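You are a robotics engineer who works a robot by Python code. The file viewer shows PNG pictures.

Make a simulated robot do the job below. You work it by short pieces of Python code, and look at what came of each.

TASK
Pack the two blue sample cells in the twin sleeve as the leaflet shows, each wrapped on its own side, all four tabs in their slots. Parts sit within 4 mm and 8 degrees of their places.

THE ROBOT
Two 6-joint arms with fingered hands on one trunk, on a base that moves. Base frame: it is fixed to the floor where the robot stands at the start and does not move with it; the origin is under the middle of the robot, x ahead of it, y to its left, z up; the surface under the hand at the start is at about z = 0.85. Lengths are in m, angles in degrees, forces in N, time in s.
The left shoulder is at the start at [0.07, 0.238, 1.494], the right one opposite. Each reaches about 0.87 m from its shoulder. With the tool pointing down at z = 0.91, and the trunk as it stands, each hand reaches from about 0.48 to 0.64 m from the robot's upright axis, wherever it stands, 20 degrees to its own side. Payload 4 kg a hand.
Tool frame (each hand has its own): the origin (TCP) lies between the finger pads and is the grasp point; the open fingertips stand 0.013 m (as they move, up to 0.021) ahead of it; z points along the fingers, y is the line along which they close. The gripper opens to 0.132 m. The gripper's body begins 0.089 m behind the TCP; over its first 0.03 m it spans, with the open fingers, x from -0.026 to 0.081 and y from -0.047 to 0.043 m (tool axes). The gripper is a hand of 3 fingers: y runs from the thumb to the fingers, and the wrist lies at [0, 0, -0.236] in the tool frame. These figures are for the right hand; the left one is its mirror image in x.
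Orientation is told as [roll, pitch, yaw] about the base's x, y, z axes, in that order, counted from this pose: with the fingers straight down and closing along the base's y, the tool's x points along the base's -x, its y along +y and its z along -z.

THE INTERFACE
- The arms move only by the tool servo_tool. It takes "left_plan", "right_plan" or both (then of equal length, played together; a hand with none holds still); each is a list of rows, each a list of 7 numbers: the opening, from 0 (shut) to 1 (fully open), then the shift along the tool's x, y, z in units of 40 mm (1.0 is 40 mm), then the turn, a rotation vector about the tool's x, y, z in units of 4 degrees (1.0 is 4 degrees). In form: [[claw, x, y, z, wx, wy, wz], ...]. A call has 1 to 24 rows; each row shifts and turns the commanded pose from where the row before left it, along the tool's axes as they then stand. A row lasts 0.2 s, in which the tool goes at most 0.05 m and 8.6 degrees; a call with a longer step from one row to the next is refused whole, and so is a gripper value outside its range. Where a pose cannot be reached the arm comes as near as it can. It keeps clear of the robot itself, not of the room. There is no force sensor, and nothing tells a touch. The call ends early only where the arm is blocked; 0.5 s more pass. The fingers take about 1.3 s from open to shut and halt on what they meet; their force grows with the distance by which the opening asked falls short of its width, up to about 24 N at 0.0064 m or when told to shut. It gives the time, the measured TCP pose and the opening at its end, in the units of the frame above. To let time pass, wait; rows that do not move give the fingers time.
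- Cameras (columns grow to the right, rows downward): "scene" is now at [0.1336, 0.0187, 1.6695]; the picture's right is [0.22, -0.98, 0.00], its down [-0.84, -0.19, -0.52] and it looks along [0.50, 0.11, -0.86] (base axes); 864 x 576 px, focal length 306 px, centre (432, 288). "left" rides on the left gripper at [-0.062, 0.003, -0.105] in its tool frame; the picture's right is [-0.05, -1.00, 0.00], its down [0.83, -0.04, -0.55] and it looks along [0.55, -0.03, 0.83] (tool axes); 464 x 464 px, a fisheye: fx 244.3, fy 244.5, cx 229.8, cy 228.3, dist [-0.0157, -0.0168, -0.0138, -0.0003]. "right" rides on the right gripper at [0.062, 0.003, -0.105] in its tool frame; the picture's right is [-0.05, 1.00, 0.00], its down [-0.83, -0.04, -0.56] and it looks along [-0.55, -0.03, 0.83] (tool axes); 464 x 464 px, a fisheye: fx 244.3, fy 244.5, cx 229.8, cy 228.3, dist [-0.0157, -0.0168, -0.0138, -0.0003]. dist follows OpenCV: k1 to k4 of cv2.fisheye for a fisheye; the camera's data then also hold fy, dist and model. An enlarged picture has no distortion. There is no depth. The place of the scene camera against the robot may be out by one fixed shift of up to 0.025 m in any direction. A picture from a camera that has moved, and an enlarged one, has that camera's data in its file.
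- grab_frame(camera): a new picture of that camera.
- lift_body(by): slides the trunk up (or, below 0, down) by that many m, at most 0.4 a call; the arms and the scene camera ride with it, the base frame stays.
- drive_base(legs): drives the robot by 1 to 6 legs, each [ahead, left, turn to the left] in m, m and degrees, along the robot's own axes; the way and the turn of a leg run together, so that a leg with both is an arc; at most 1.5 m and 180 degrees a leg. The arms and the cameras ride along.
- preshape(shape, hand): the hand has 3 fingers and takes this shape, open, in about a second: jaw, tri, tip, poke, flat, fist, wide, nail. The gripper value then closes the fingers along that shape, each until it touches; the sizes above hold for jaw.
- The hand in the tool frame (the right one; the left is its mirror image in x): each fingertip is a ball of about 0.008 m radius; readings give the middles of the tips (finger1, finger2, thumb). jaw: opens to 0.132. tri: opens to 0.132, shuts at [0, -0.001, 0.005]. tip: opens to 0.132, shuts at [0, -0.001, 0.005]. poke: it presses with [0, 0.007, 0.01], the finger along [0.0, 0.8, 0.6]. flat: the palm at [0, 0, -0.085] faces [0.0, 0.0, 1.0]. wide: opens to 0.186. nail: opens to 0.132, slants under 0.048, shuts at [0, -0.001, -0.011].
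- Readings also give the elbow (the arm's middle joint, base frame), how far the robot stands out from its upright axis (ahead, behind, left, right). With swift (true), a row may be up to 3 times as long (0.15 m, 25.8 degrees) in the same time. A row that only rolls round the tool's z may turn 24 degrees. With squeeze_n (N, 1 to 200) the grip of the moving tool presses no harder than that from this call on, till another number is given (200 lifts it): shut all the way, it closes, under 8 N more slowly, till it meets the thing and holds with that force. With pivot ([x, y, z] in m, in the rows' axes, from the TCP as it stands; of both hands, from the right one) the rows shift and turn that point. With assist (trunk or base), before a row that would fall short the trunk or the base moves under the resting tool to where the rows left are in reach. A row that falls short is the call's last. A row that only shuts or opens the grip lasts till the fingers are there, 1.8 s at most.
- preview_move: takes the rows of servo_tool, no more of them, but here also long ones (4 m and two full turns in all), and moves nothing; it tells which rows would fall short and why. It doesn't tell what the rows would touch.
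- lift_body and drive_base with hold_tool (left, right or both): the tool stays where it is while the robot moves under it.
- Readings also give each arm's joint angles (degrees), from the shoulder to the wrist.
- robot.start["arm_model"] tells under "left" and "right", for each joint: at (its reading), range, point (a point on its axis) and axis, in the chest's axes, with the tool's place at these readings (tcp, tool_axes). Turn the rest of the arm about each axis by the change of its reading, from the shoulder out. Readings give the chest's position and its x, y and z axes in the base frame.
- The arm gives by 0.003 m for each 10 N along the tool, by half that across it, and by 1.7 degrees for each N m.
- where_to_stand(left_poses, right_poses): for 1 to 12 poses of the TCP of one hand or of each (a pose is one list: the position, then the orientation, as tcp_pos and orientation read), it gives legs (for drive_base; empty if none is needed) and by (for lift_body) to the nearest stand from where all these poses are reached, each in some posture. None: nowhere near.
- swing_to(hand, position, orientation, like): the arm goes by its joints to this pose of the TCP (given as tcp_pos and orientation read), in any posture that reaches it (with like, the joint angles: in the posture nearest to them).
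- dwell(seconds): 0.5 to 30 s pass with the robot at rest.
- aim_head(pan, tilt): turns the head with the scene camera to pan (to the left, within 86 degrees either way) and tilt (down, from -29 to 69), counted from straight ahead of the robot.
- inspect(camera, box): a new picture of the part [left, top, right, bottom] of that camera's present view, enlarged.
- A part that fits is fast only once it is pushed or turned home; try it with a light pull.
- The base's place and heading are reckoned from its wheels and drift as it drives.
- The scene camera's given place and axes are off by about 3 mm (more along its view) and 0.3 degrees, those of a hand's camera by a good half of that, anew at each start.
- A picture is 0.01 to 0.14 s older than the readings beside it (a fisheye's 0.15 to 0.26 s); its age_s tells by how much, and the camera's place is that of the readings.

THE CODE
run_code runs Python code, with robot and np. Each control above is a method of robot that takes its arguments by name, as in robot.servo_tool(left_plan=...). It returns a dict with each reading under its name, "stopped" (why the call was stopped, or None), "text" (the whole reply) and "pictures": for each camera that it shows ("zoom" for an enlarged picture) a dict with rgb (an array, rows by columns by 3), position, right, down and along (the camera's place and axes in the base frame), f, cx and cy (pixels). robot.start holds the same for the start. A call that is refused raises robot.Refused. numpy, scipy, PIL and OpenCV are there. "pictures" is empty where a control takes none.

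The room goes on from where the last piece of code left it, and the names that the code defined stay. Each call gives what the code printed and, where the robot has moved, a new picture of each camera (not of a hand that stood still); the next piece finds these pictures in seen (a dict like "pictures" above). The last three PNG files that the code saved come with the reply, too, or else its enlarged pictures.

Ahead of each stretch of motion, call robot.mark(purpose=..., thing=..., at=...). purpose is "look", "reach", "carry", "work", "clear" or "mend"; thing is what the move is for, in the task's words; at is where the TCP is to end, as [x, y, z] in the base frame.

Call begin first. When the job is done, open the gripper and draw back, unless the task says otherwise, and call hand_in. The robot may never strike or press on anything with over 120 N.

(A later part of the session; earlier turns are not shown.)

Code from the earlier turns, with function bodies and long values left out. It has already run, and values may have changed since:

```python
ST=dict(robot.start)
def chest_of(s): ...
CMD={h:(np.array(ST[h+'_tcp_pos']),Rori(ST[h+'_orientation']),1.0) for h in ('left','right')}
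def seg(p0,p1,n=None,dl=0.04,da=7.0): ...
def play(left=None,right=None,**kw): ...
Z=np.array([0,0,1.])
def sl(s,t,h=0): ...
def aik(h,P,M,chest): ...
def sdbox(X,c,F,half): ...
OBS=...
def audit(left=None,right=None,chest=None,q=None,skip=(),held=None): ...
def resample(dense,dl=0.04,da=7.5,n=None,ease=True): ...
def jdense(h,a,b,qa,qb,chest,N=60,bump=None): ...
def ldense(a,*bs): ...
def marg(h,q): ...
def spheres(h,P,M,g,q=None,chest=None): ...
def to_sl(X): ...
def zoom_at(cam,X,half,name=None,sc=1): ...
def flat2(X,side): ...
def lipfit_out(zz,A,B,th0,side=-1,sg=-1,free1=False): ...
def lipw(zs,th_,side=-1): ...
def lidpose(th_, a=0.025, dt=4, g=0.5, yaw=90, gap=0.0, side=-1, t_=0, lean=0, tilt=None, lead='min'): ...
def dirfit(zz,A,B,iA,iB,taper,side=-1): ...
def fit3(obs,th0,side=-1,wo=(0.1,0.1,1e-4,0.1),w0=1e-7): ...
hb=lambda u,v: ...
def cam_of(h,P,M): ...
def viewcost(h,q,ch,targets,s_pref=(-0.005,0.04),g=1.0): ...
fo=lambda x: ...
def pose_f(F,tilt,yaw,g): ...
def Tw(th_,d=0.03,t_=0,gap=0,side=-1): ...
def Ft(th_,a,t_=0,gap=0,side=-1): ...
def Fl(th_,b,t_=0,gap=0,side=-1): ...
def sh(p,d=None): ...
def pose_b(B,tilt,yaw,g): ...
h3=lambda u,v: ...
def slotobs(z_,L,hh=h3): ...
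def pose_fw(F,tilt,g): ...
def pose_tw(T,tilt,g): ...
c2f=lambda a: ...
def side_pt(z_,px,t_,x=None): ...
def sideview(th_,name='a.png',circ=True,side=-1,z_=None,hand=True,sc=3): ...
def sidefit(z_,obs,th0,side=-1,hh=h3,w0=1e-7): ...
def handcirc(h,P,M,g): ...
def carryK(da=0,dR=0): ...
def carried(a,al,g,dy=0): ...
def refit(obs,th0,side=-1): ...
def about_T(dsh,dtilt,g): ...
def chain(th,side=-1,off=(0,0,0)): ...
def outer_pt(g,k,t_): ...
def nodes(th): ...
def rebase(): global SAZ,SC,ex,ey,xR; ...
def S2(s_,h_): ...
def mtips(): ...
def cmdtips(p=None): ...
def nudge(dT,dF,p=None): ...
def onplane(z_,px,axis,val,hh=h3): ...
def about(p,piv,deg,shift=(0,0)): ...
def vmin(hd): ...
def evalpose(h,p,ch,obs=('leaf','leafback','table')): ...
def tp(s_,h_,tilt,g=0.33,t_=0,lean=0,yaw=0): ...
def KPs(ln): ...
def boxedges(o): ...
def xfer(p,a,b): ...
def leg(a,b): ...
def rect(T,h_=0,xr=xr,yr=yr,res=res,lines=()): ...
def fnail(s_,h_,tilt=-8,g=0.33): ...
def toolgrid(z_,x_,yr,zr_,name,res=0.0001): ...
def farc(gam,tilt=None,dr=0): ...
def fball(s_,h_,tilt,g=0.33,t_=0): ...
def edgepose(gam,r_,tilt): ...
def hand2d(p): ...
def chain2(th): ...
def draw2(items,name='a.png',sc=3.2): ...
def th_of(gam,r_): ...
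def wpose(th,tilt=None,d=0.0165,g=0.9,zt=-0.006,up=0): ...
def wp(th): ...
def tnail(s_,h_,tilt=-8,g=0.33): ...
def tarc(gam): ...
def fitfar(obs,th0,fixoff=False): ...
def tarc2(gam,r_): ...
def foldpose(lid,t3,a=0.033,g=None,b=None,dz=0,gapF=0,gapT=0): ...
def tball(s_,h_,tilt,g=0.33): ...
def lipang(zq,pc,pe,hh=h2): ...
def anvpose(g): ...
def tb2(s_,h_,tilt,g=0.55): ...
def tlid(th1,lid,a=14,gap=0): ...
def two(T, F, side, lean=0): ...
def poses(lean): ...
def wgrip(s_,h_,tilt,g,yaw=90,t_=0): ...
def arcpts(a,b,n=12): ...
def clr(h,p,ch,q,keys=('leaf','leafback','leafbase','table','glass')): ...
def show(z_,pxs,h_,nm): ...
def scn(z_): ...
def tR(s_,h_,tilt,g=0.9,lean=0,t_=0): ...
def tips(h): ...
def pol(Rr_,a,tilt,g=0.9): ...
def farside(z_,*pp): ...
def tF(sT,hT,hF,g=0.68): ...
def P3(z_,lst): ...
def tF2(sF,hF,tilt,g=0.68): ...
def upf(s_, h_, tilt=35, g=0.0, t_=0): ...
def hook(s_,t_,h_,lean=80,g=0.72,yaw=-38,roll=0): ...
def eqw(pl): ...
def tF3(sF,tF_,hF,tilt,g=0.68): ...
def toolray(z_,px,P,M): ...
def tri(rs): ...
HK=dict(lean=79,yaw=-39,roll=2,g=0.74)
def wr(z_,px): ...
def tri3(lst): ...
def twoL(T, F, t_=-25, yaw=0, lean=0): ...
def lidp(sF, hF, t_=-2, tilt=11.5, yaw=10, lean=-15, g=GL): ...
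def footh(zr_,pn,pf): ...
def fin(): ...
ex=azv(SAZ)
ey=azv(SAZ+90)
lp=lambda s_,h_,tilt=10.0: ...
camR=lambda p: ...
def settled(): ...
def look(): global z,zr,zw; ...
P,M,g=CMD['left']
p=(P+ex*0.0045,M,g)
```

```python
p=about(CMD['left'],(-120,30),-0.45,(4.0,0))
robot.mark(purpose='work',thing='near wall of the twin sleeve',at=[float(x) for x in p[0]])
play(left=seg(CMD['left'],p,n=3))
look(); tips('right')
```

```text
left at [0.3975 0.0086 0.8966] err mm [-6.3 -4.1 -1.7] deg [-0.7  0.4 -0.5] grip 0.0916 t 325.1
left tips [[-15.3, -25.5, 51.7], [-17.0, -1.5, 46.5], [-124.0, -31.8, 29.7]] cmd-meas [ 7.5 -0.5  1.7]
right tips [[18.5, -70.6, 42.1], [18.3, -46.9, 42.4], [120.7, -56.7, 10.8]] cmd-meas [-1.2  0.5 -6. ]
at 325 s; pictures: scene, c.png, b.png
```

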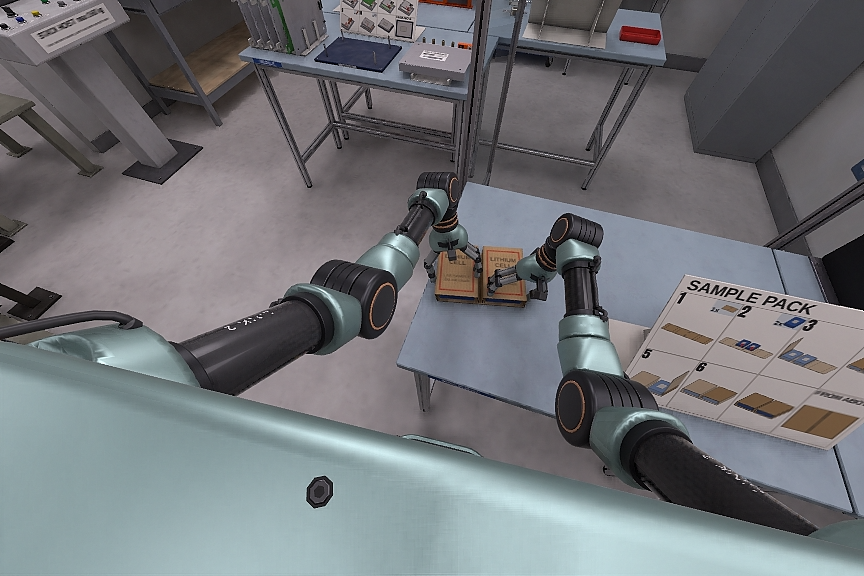

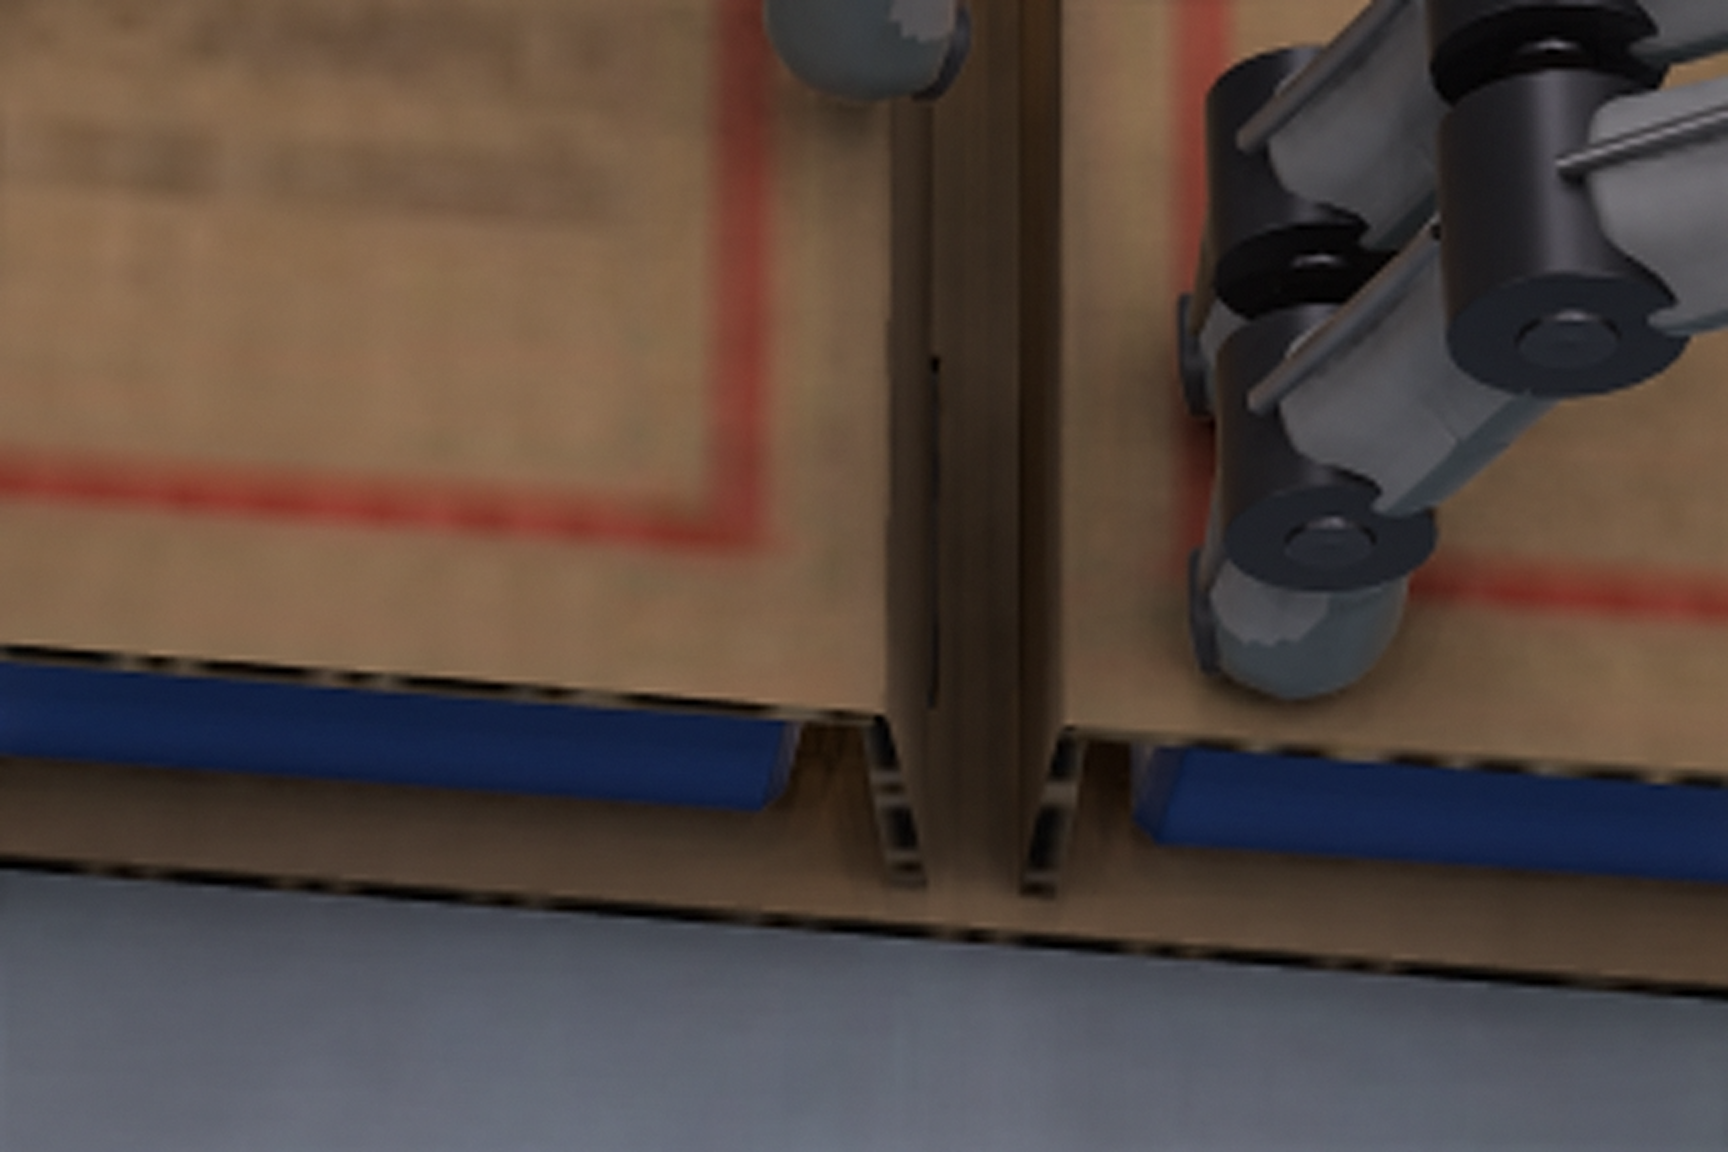

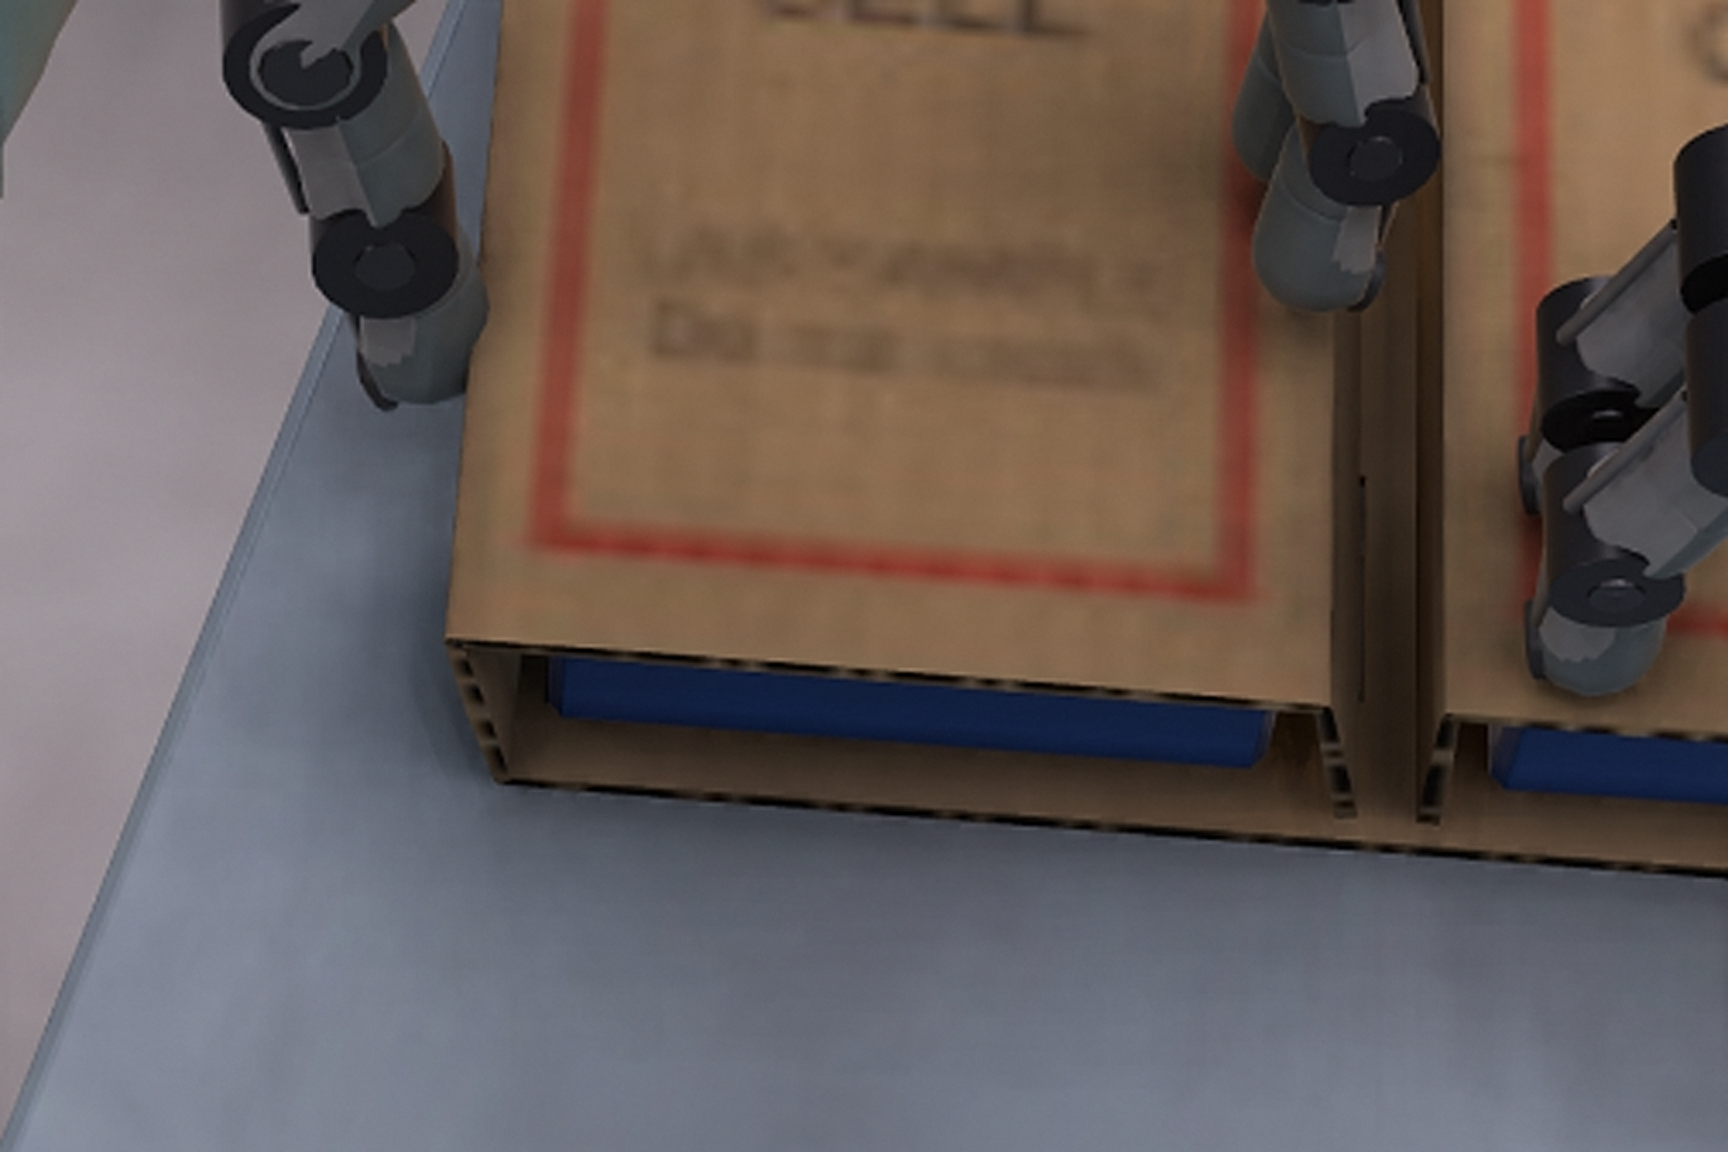

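```python
OBS.pop('lidN',None); ch=chest_of(ST)
pre=hook(-23.5,-88,21,**HK); c1=hook(-40,-112,42,**HK)
P,M,g=CMD['left']; u1=(P-ex*0.018+Z*0.002,M,g); u2=(P-ex*0.028+Z*0.028,M,g)
J=jdense('left',u2,c1,np.array(ST['left_joint angles']),np.array([-7,-6,0,76,97,-29,-23.]),ch)
J=[(p_[0]+Z*0.066*np.sin(np.pi*(i/59)**0.75)**0.8-ex*0.025*np.sin(np.pi*i/59),p_[1],p_[2]) for i,p_ in enumerate(J)]
Lp=seg(CMD['left'],u1,n=2)+resample(ldense(u1,u2)+J[1:]+ldense(J[-1],hook(-29,-100,22,**HK))[1:])+seg(hook(-29,-100,22,**HK),pre,n=2)
cl=[]
for p_ in eqw(Lp):
    X,r_=spheres('left',*p_); cl.append(round(float((sdbox(X,*OBS['packN'])-r_).min()),3))
print(cl,len(Lp))
audit(left=eqw(Lp),skip=('glass','leafback','leafbase'))
if min(cl[3:-3])>0.011:
    robot.mark(purpose='mend',thing='near tabs of the twin sleeve',at=[float(x) for x in pre[0]])
    play(left=Lp)
    tips('left');tips('right')
    z=zoom_at('scene',sl(-0.03,-0.088,0.02),24,'c.png',2)
    zr=zoom_at('right',sl(-0.03,-0.088,0.02),45,'d.png',2)
```

```text
[-0.006, 0.003, 0.016, 0.029, 0.027, 0.024, 0.022, 0.02, 0.019, 0.019, 0.02, 0.021, 0.023, 0.025, 0.027, 0.028, 0.028, 0.027, 0.026, 0.024, 0.022, 0.016, 0.007, 0.001, -0.005] 25
left 25 rows; unreachable 0 margin 5.2 maxstep 9.0 end q [ -6.  -7.   0.  72. 101. -30. -30.]
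  clear {'table': -0.018, 'leaf': 0.323, 'cellN': 0.003, 'cellF': 0.029, 'packN': -0.006, 'packF': 0.015}
  arm-arm 0.02 at row 0
left at [ 0.3951 -0.0153  0.8752] err mm [-1.4 -0.2 -1. ] deg [-0.  -0.1 -0.3] grip 0.1339 t 330.8
left tips [[-140.5, 15.1, 36.3], [-145.0, 10.9, 12.7], [-24.6, -87.3, 19.2]] cmd-meas [ 1.2 -0.7  1. ]
right tips [[18.7, -70.7, 41.7], [18.5, -47.0, 42.2], [120.8, -56.7, 10.3]] cmd-meas [-1.4  0.6 -5.6]
at 331 s; pictures: scene, left, c.png, d.png
```

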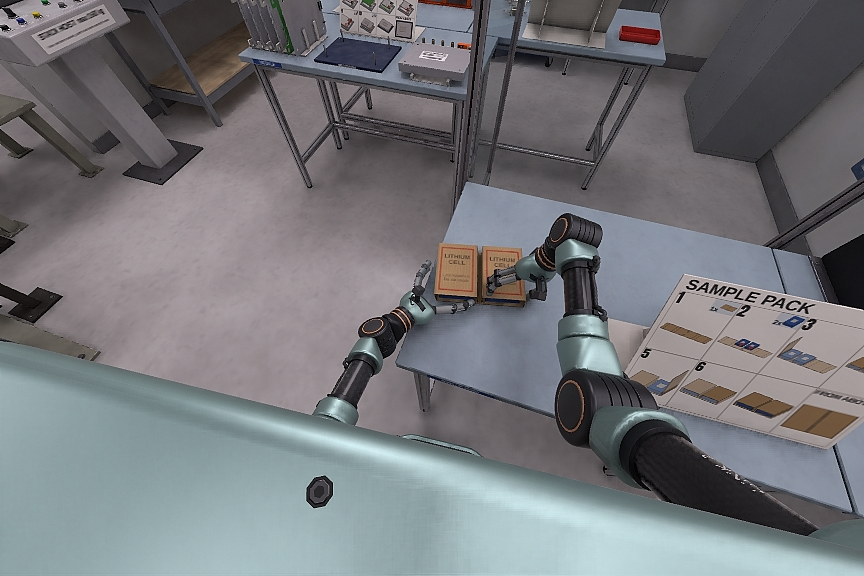

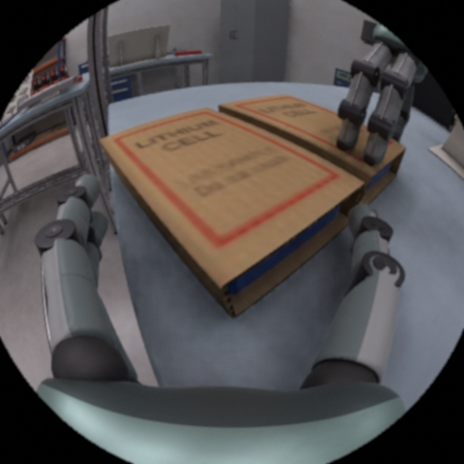

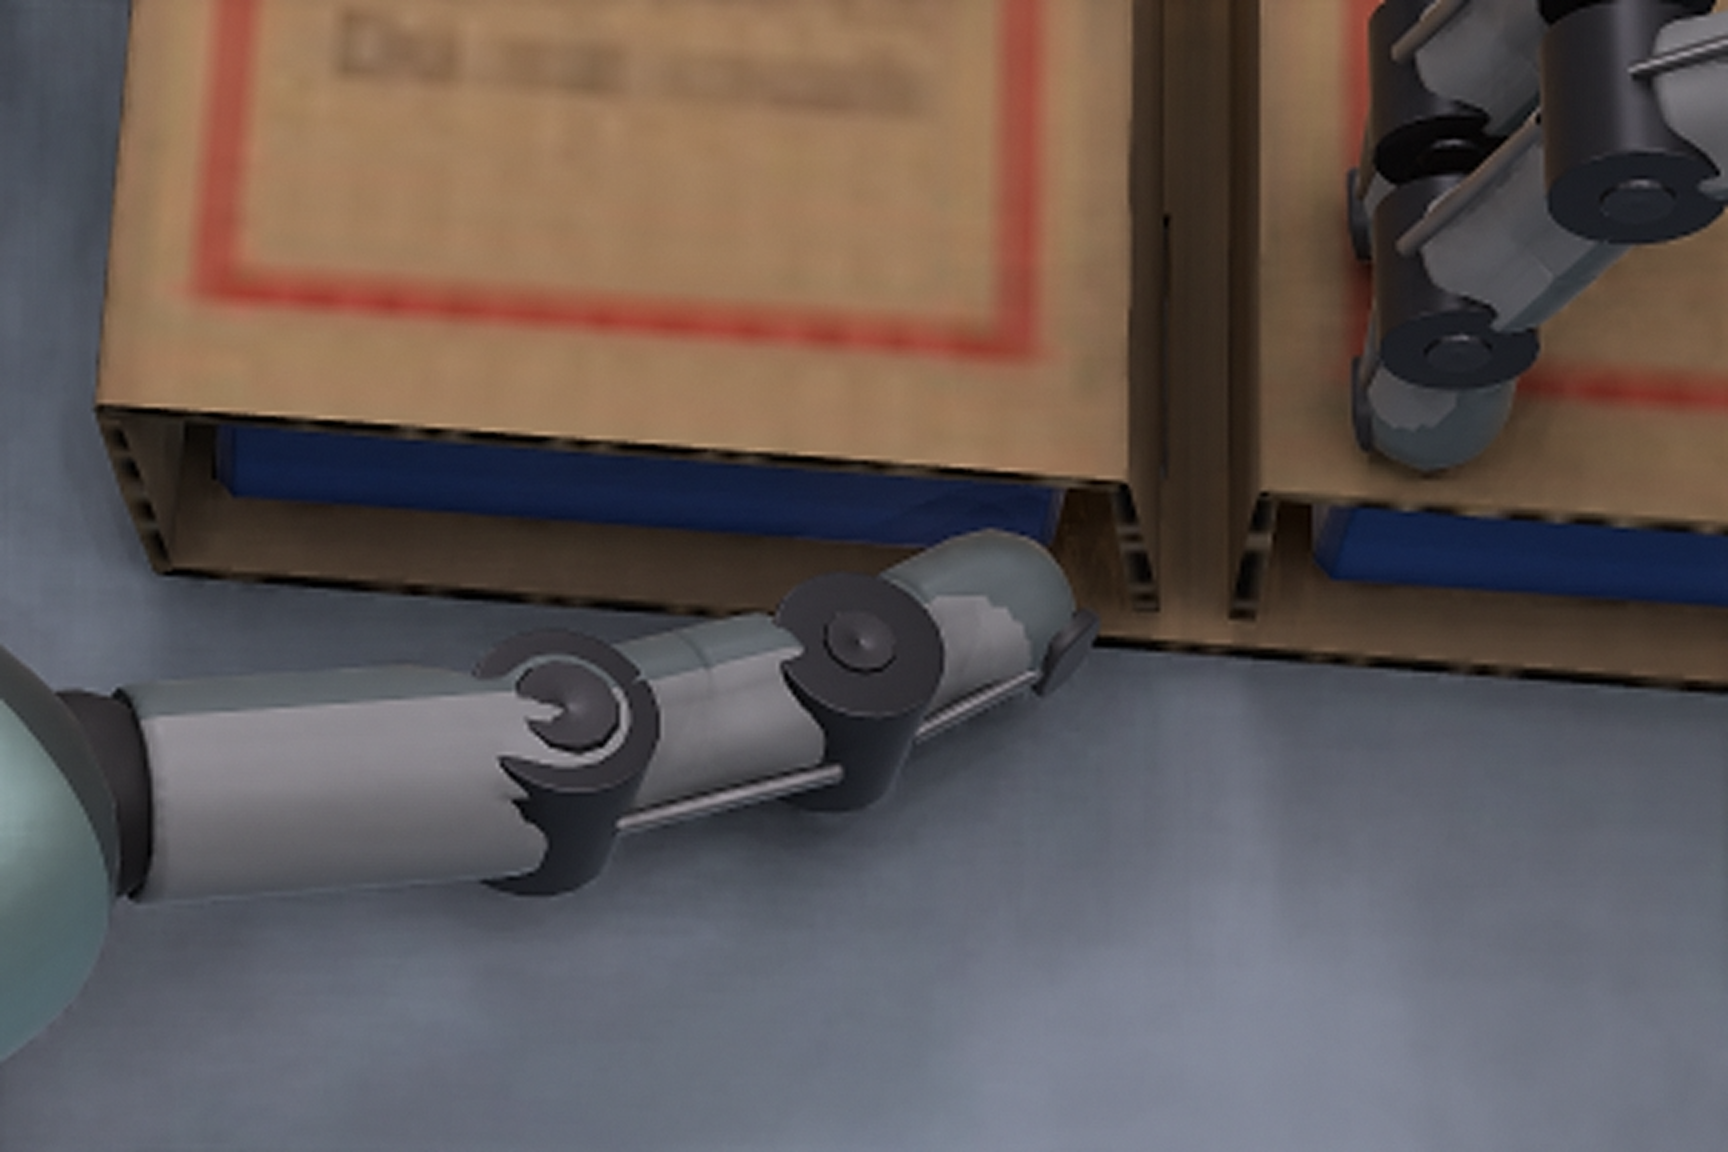

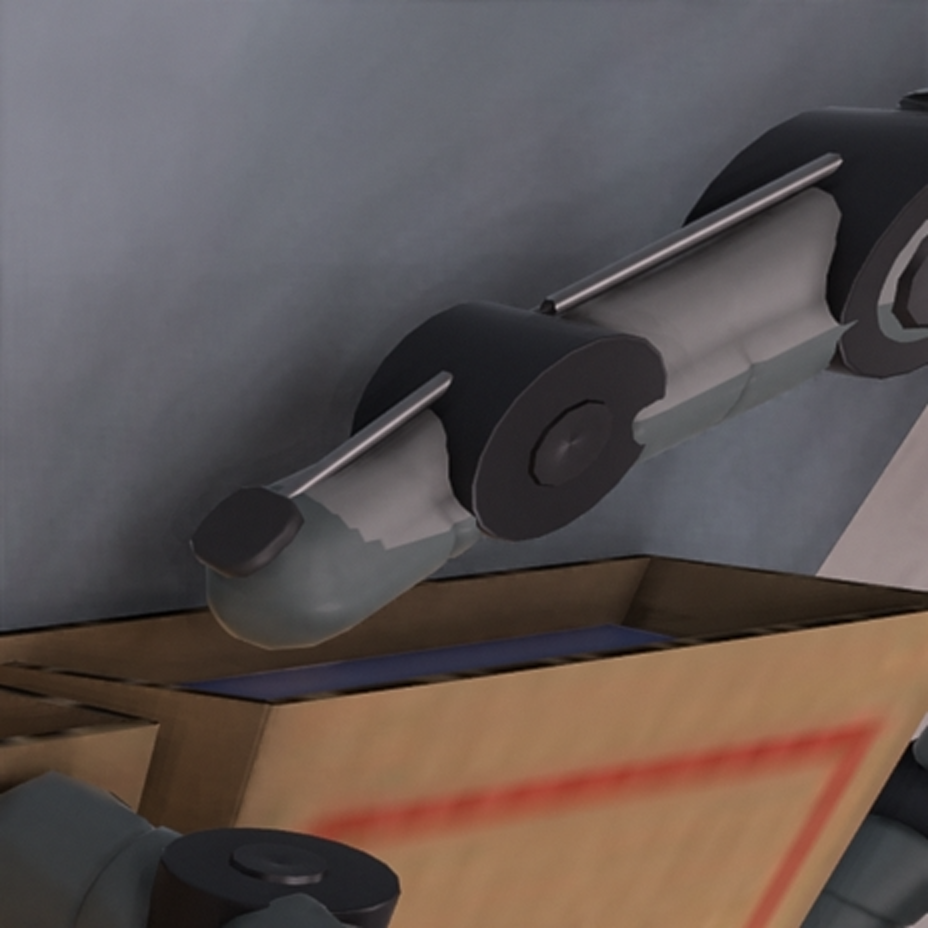

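```python
P,M,g=CMD['left']; hk=(P+ex*0.0003+ey*0.0068,M,g); hk2=(hk[0]+Z*0.0112-ex*0.0015,M,g)
robot.mark(purpose='mend',thing='near tabs of the twin sleeve',at=[float(x) for x in hk2[0]])
play(left=seg(CMD['left'],hk,n=2)+[hk]+seg(hk,hk2,n=5)+[hk2])
tips('left');tips('right')
z=zoom_at('scene',sl(-0.005,-0.06,0.02),16,'c.png',2)
zw=zoom_at('scene',sl(-0.06,-0.06,0.02),28,'b.png',2)
```

```text
left at [ 0.3917 -0.0098  0.8874] err mm [ 0.3  0.6 -0. ] deg [-0.1 -0.1 -0.3] grip 0.1341 t 332.9
left tips [[-140.0, 21.6, 48.5], [-144.4, 17.3, 24.9], [-24.0, -80.9, 31.5]] cmd-meas [-0.6 -0.3  0. ]
right tips [[18.5, -70.6, 41.8], [18.4, -46.9, 42.3], [120.7, -56.8, 10.2]] cmd-meas [-1.2  0.6 -5.6]
at 333 s; pictures: scene, left, c.png, b.png
```

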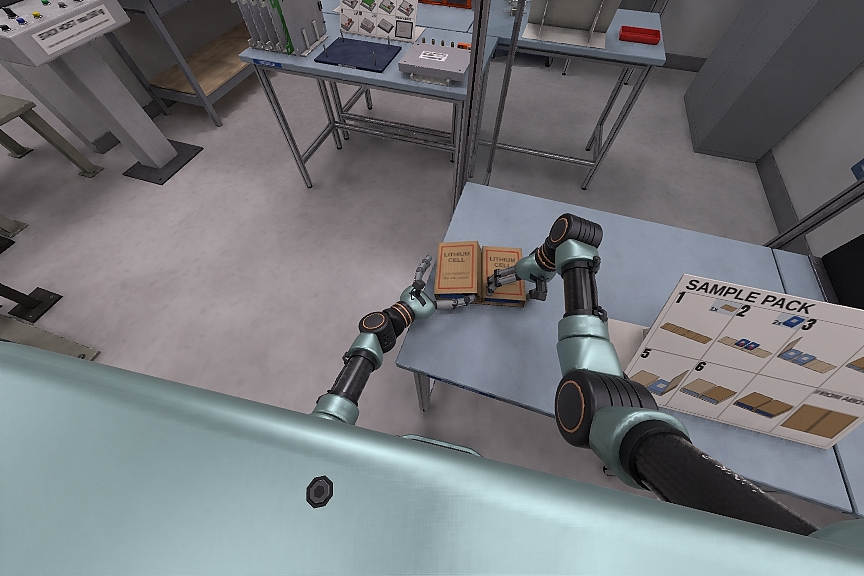

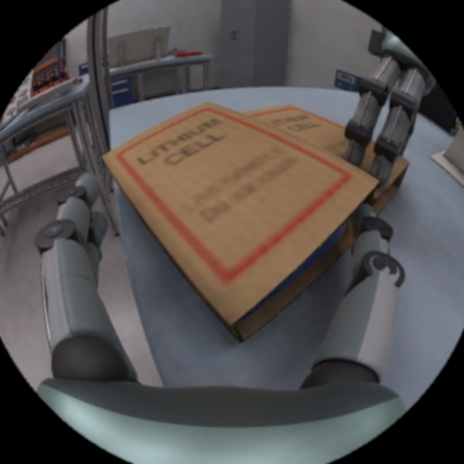

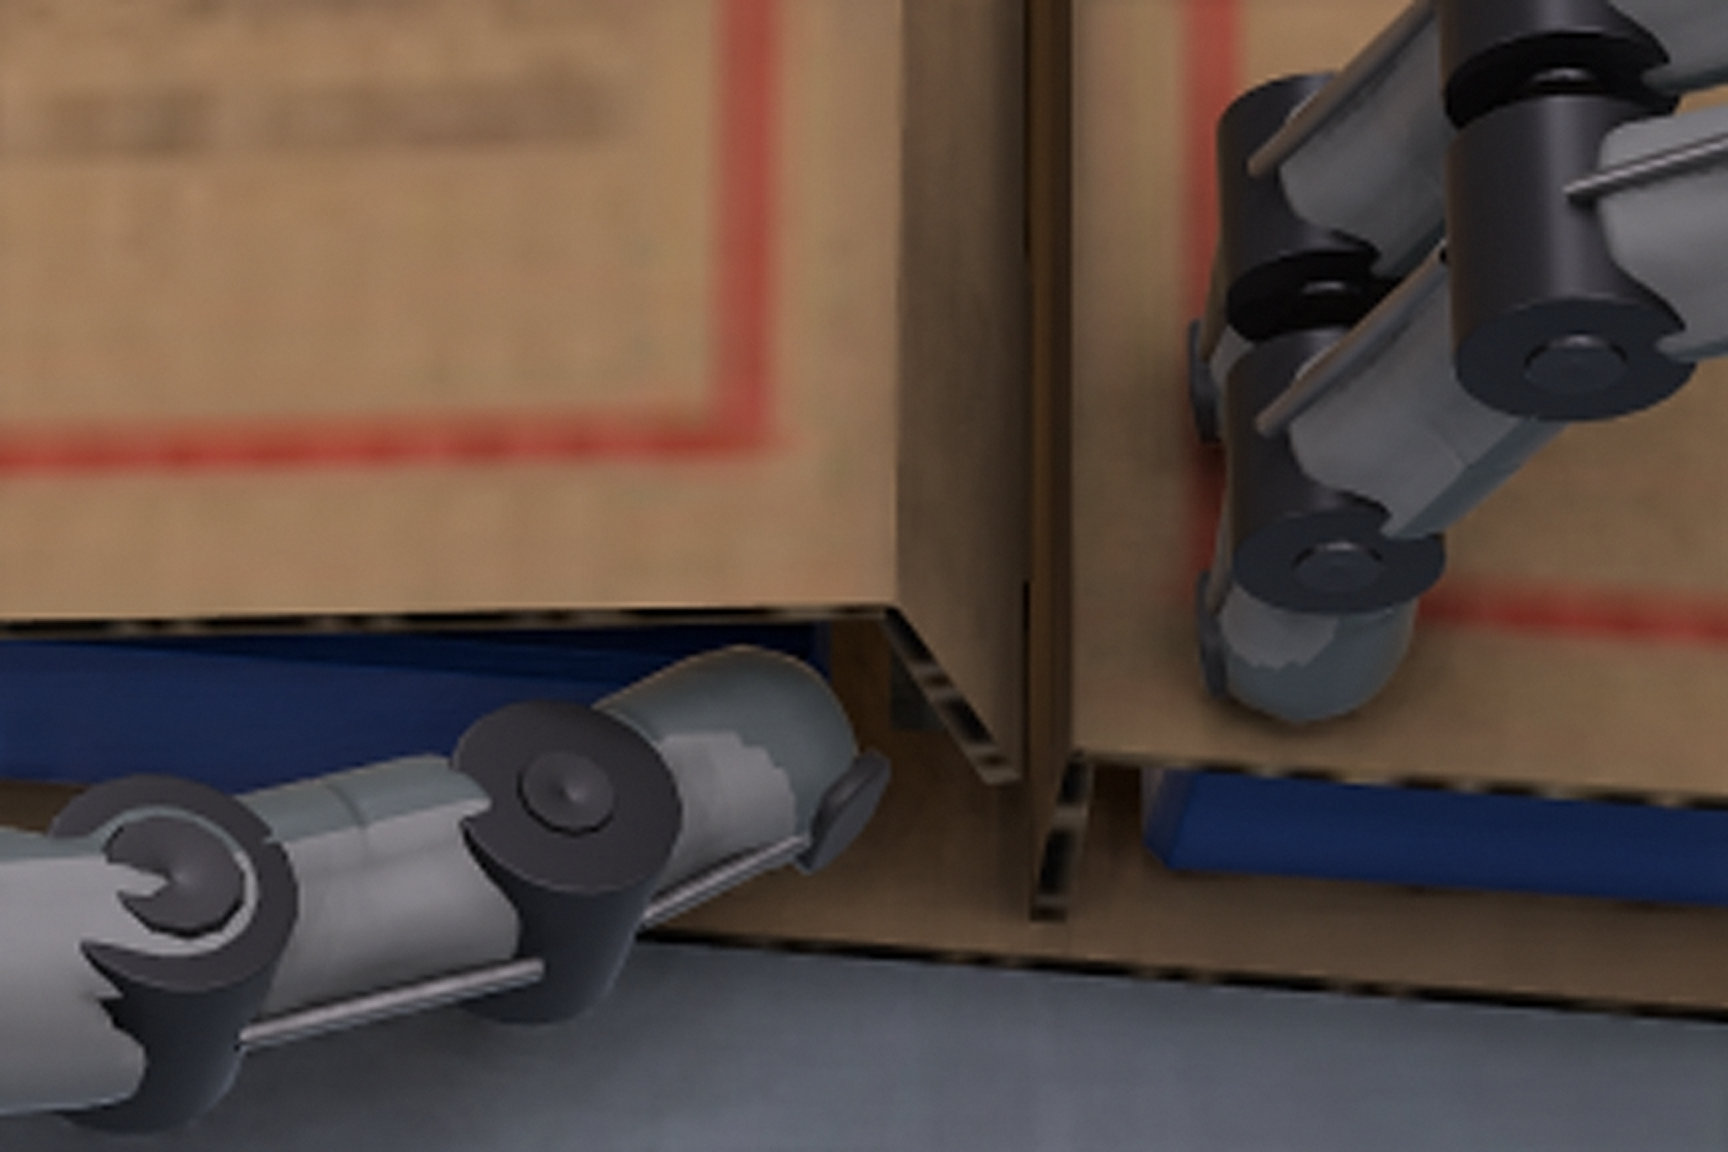

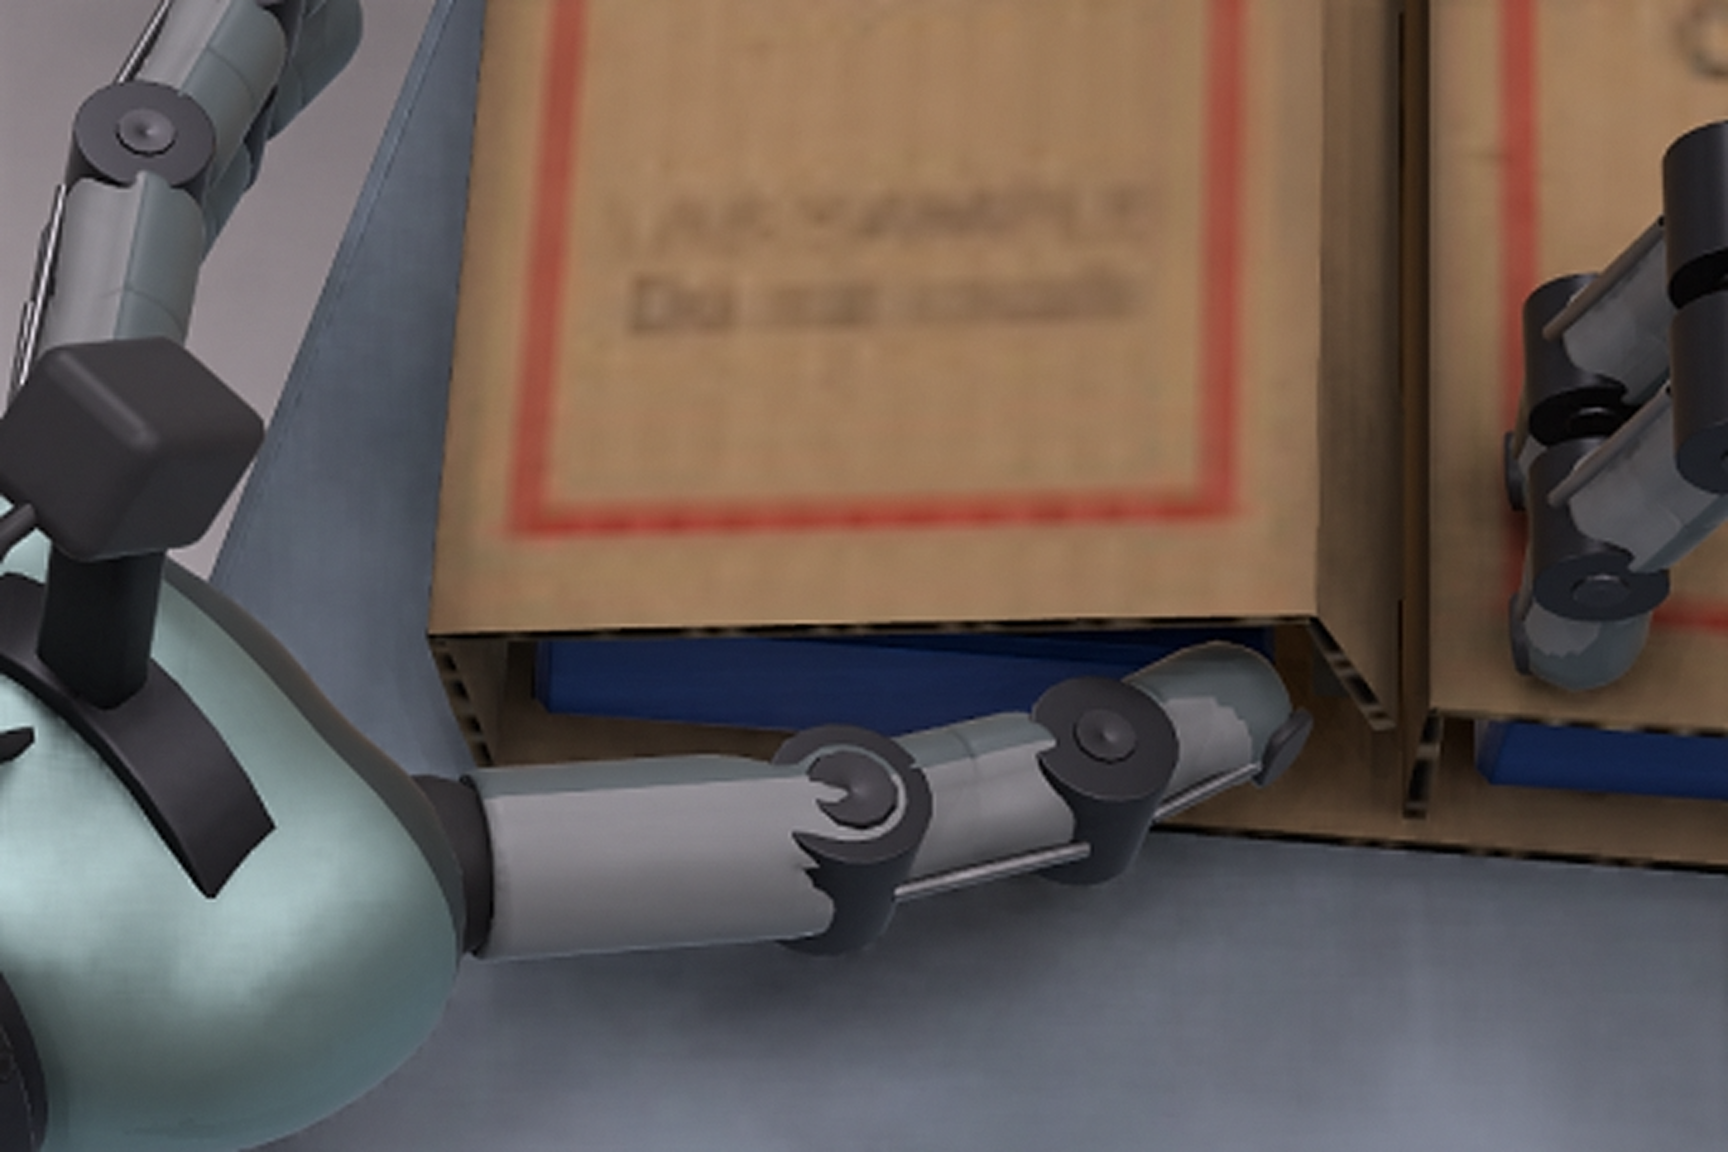

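```python
HK2=dict(lean=79,yaw=-39,roll=6,g=0.56)
def hk_(s_,t_,h_):
    p=hook(s_,t_,h_,**HK2); return (p[0]-p[1][:,2]*0.003,p[1],p[2])
w=0.56*0.093+0.0085
for a_ in ((-35,-83,26),(-35,-80,45),(-35,-96,20),(-18,-83,26)):
    p=hk_(*a_); print(a_,[to_sl(p[0]+p[1]@np.array(v)).round(1).tolist() for v in ((0.012,w,0.004),(-0.012,w,0.004),(0,-w,0.004),(0.04,0,-0.108))],[(q.round().tolist(),round(marg('left',q))) for q in aik('left',p[0],p[1],ch) if q[5]<0])
print('apex',P3(z,[((893,604),-0.082)]))
```

```text
(-35, -83, 26) [[-129.9, -6.0, 26.8], [-125.1, -4.0, 50.2], [-35.4, -82.7, 26.1], [-158.7, -132.5, 14.6]] [([-8.0, -7.0, 0.0, 76.0, 98.0, -30.0, -30.0], 5)]
(-35, -80, 45) [[-129.9, -3.0, 45.8], [-125.1, -1.0, 69.2], [-35.4, -79.7, 45.1], [-158.7, -129.5, 33.6]] [([-9.0, -8.0, 0.0, 81.0, 91.0, -30.0, -23.0], 4)]
(-35, -96, 20) [[-129.9, -19.0, 20.8], [-125.1, -17.0, 44.2], [-35.4, -95.7, 20.1], [-158.7, -145.5, 8.6]] [([-10.0, -8.0, 0.0, 77.0, 100.0, -30.0, -33.0], 5)]
(-18, -83, 26) [[-112.9, -6.0, 26.8], [-108.1, -4.0, 50.2], [-18.4, -82.7, 26.1], [-141.7, -132.5, 14.6]] [([-7.0, -10.0, 0.0, 75.0, 97.0, -29.0, -31.0], -1)]
apex [[-14.1, 53.8]]
at 333 s; pictures: none, as the robot has not moved
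```

```python
HK2=dict(lean=79,yaw=-43,roll=5.5,g=0.62); w=0.62*0.093+0.0085
for a_ in ((-35,-83,26),(-18,-83,26)):
    p=hk_(*a_); print(a_,[to_sl(p[0]+p[1]@np.array(v)).round(1).tolist() for v in ((0.012,w,0.004),(-0.012,w,0.004),(0,-w,0.004))],[(q.round().tolist(),round(marg('left',q))) for q in aik('left',p[0],p[1],ch) if q[5]<0])
P,M,g=CMD['left']; o1=(P-ey*0.016-ex*0.006,M,g)
o2=hk_(-37,-97,62); o3=hk_(-36,-80,64); o4=hk_(-35,-80,51); o5=hk_(-35,-80,48.5)
Lp=seg(CMD['left'],o1,n=2)+seg(o1,o2,n=3)+seg(o2,o3,n=2)+seg(o3,o4,n=3)+seg(o4,o5,n=2)
audit(left=eqw(Lp),skip=('glass','leafback','leafbase'))
robot.mark(purpose='mend',thing='near flap of the twin sleeve',at=[float(x) for x in o5[0]])
play(left=Lp)
look()
```

```text
(-35, -83, 26) [[-132.4, 8.1, 26.8], [-127.6, 9.8, 50.2], [-35.4, -82.7, 26.0]] [([-5.0, -5.0, 0.0, 74.0, 96.0, -34.0, -27.0], 12)]
(-18, -83, 26) [[-115.4, 8.1, 26.8], [-110.6, 9.8, 50.2], [-18.4, -82.7, 26.0]] [([-5.0, -7.0, 0.0, 73.0, 95.0, -33.0, -28.0], 6)]
left 12 rows; unreachable 0 margin 8.4 maxstep 4.0 end q [ -6.  -5.   0.  79.  90. -34. -19.]
  clear {'table': -0.006, 'leaf': 0.343, 'cellN': 0.005, 'cellF': 0.034, 'packN': -0.004, 'packF': 0.02}
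  arm-arm 0.03 at row 0
left at [ 0.3958 -0.0144  0.9074] err mm [ 1.9 -0.7 -0.5] deg [-0.1 -0.2 -0.3] grip 0.1144 t 335.8
left tips [[-125.1, 11.8, 71.5], [-130.1, 9.8, 48.7], [-34.8, -82.5, 47.8]] cmd-meas [-1.   1.7  0.5]
at 336 s; pictures: scene, left, c.png, b.png
```

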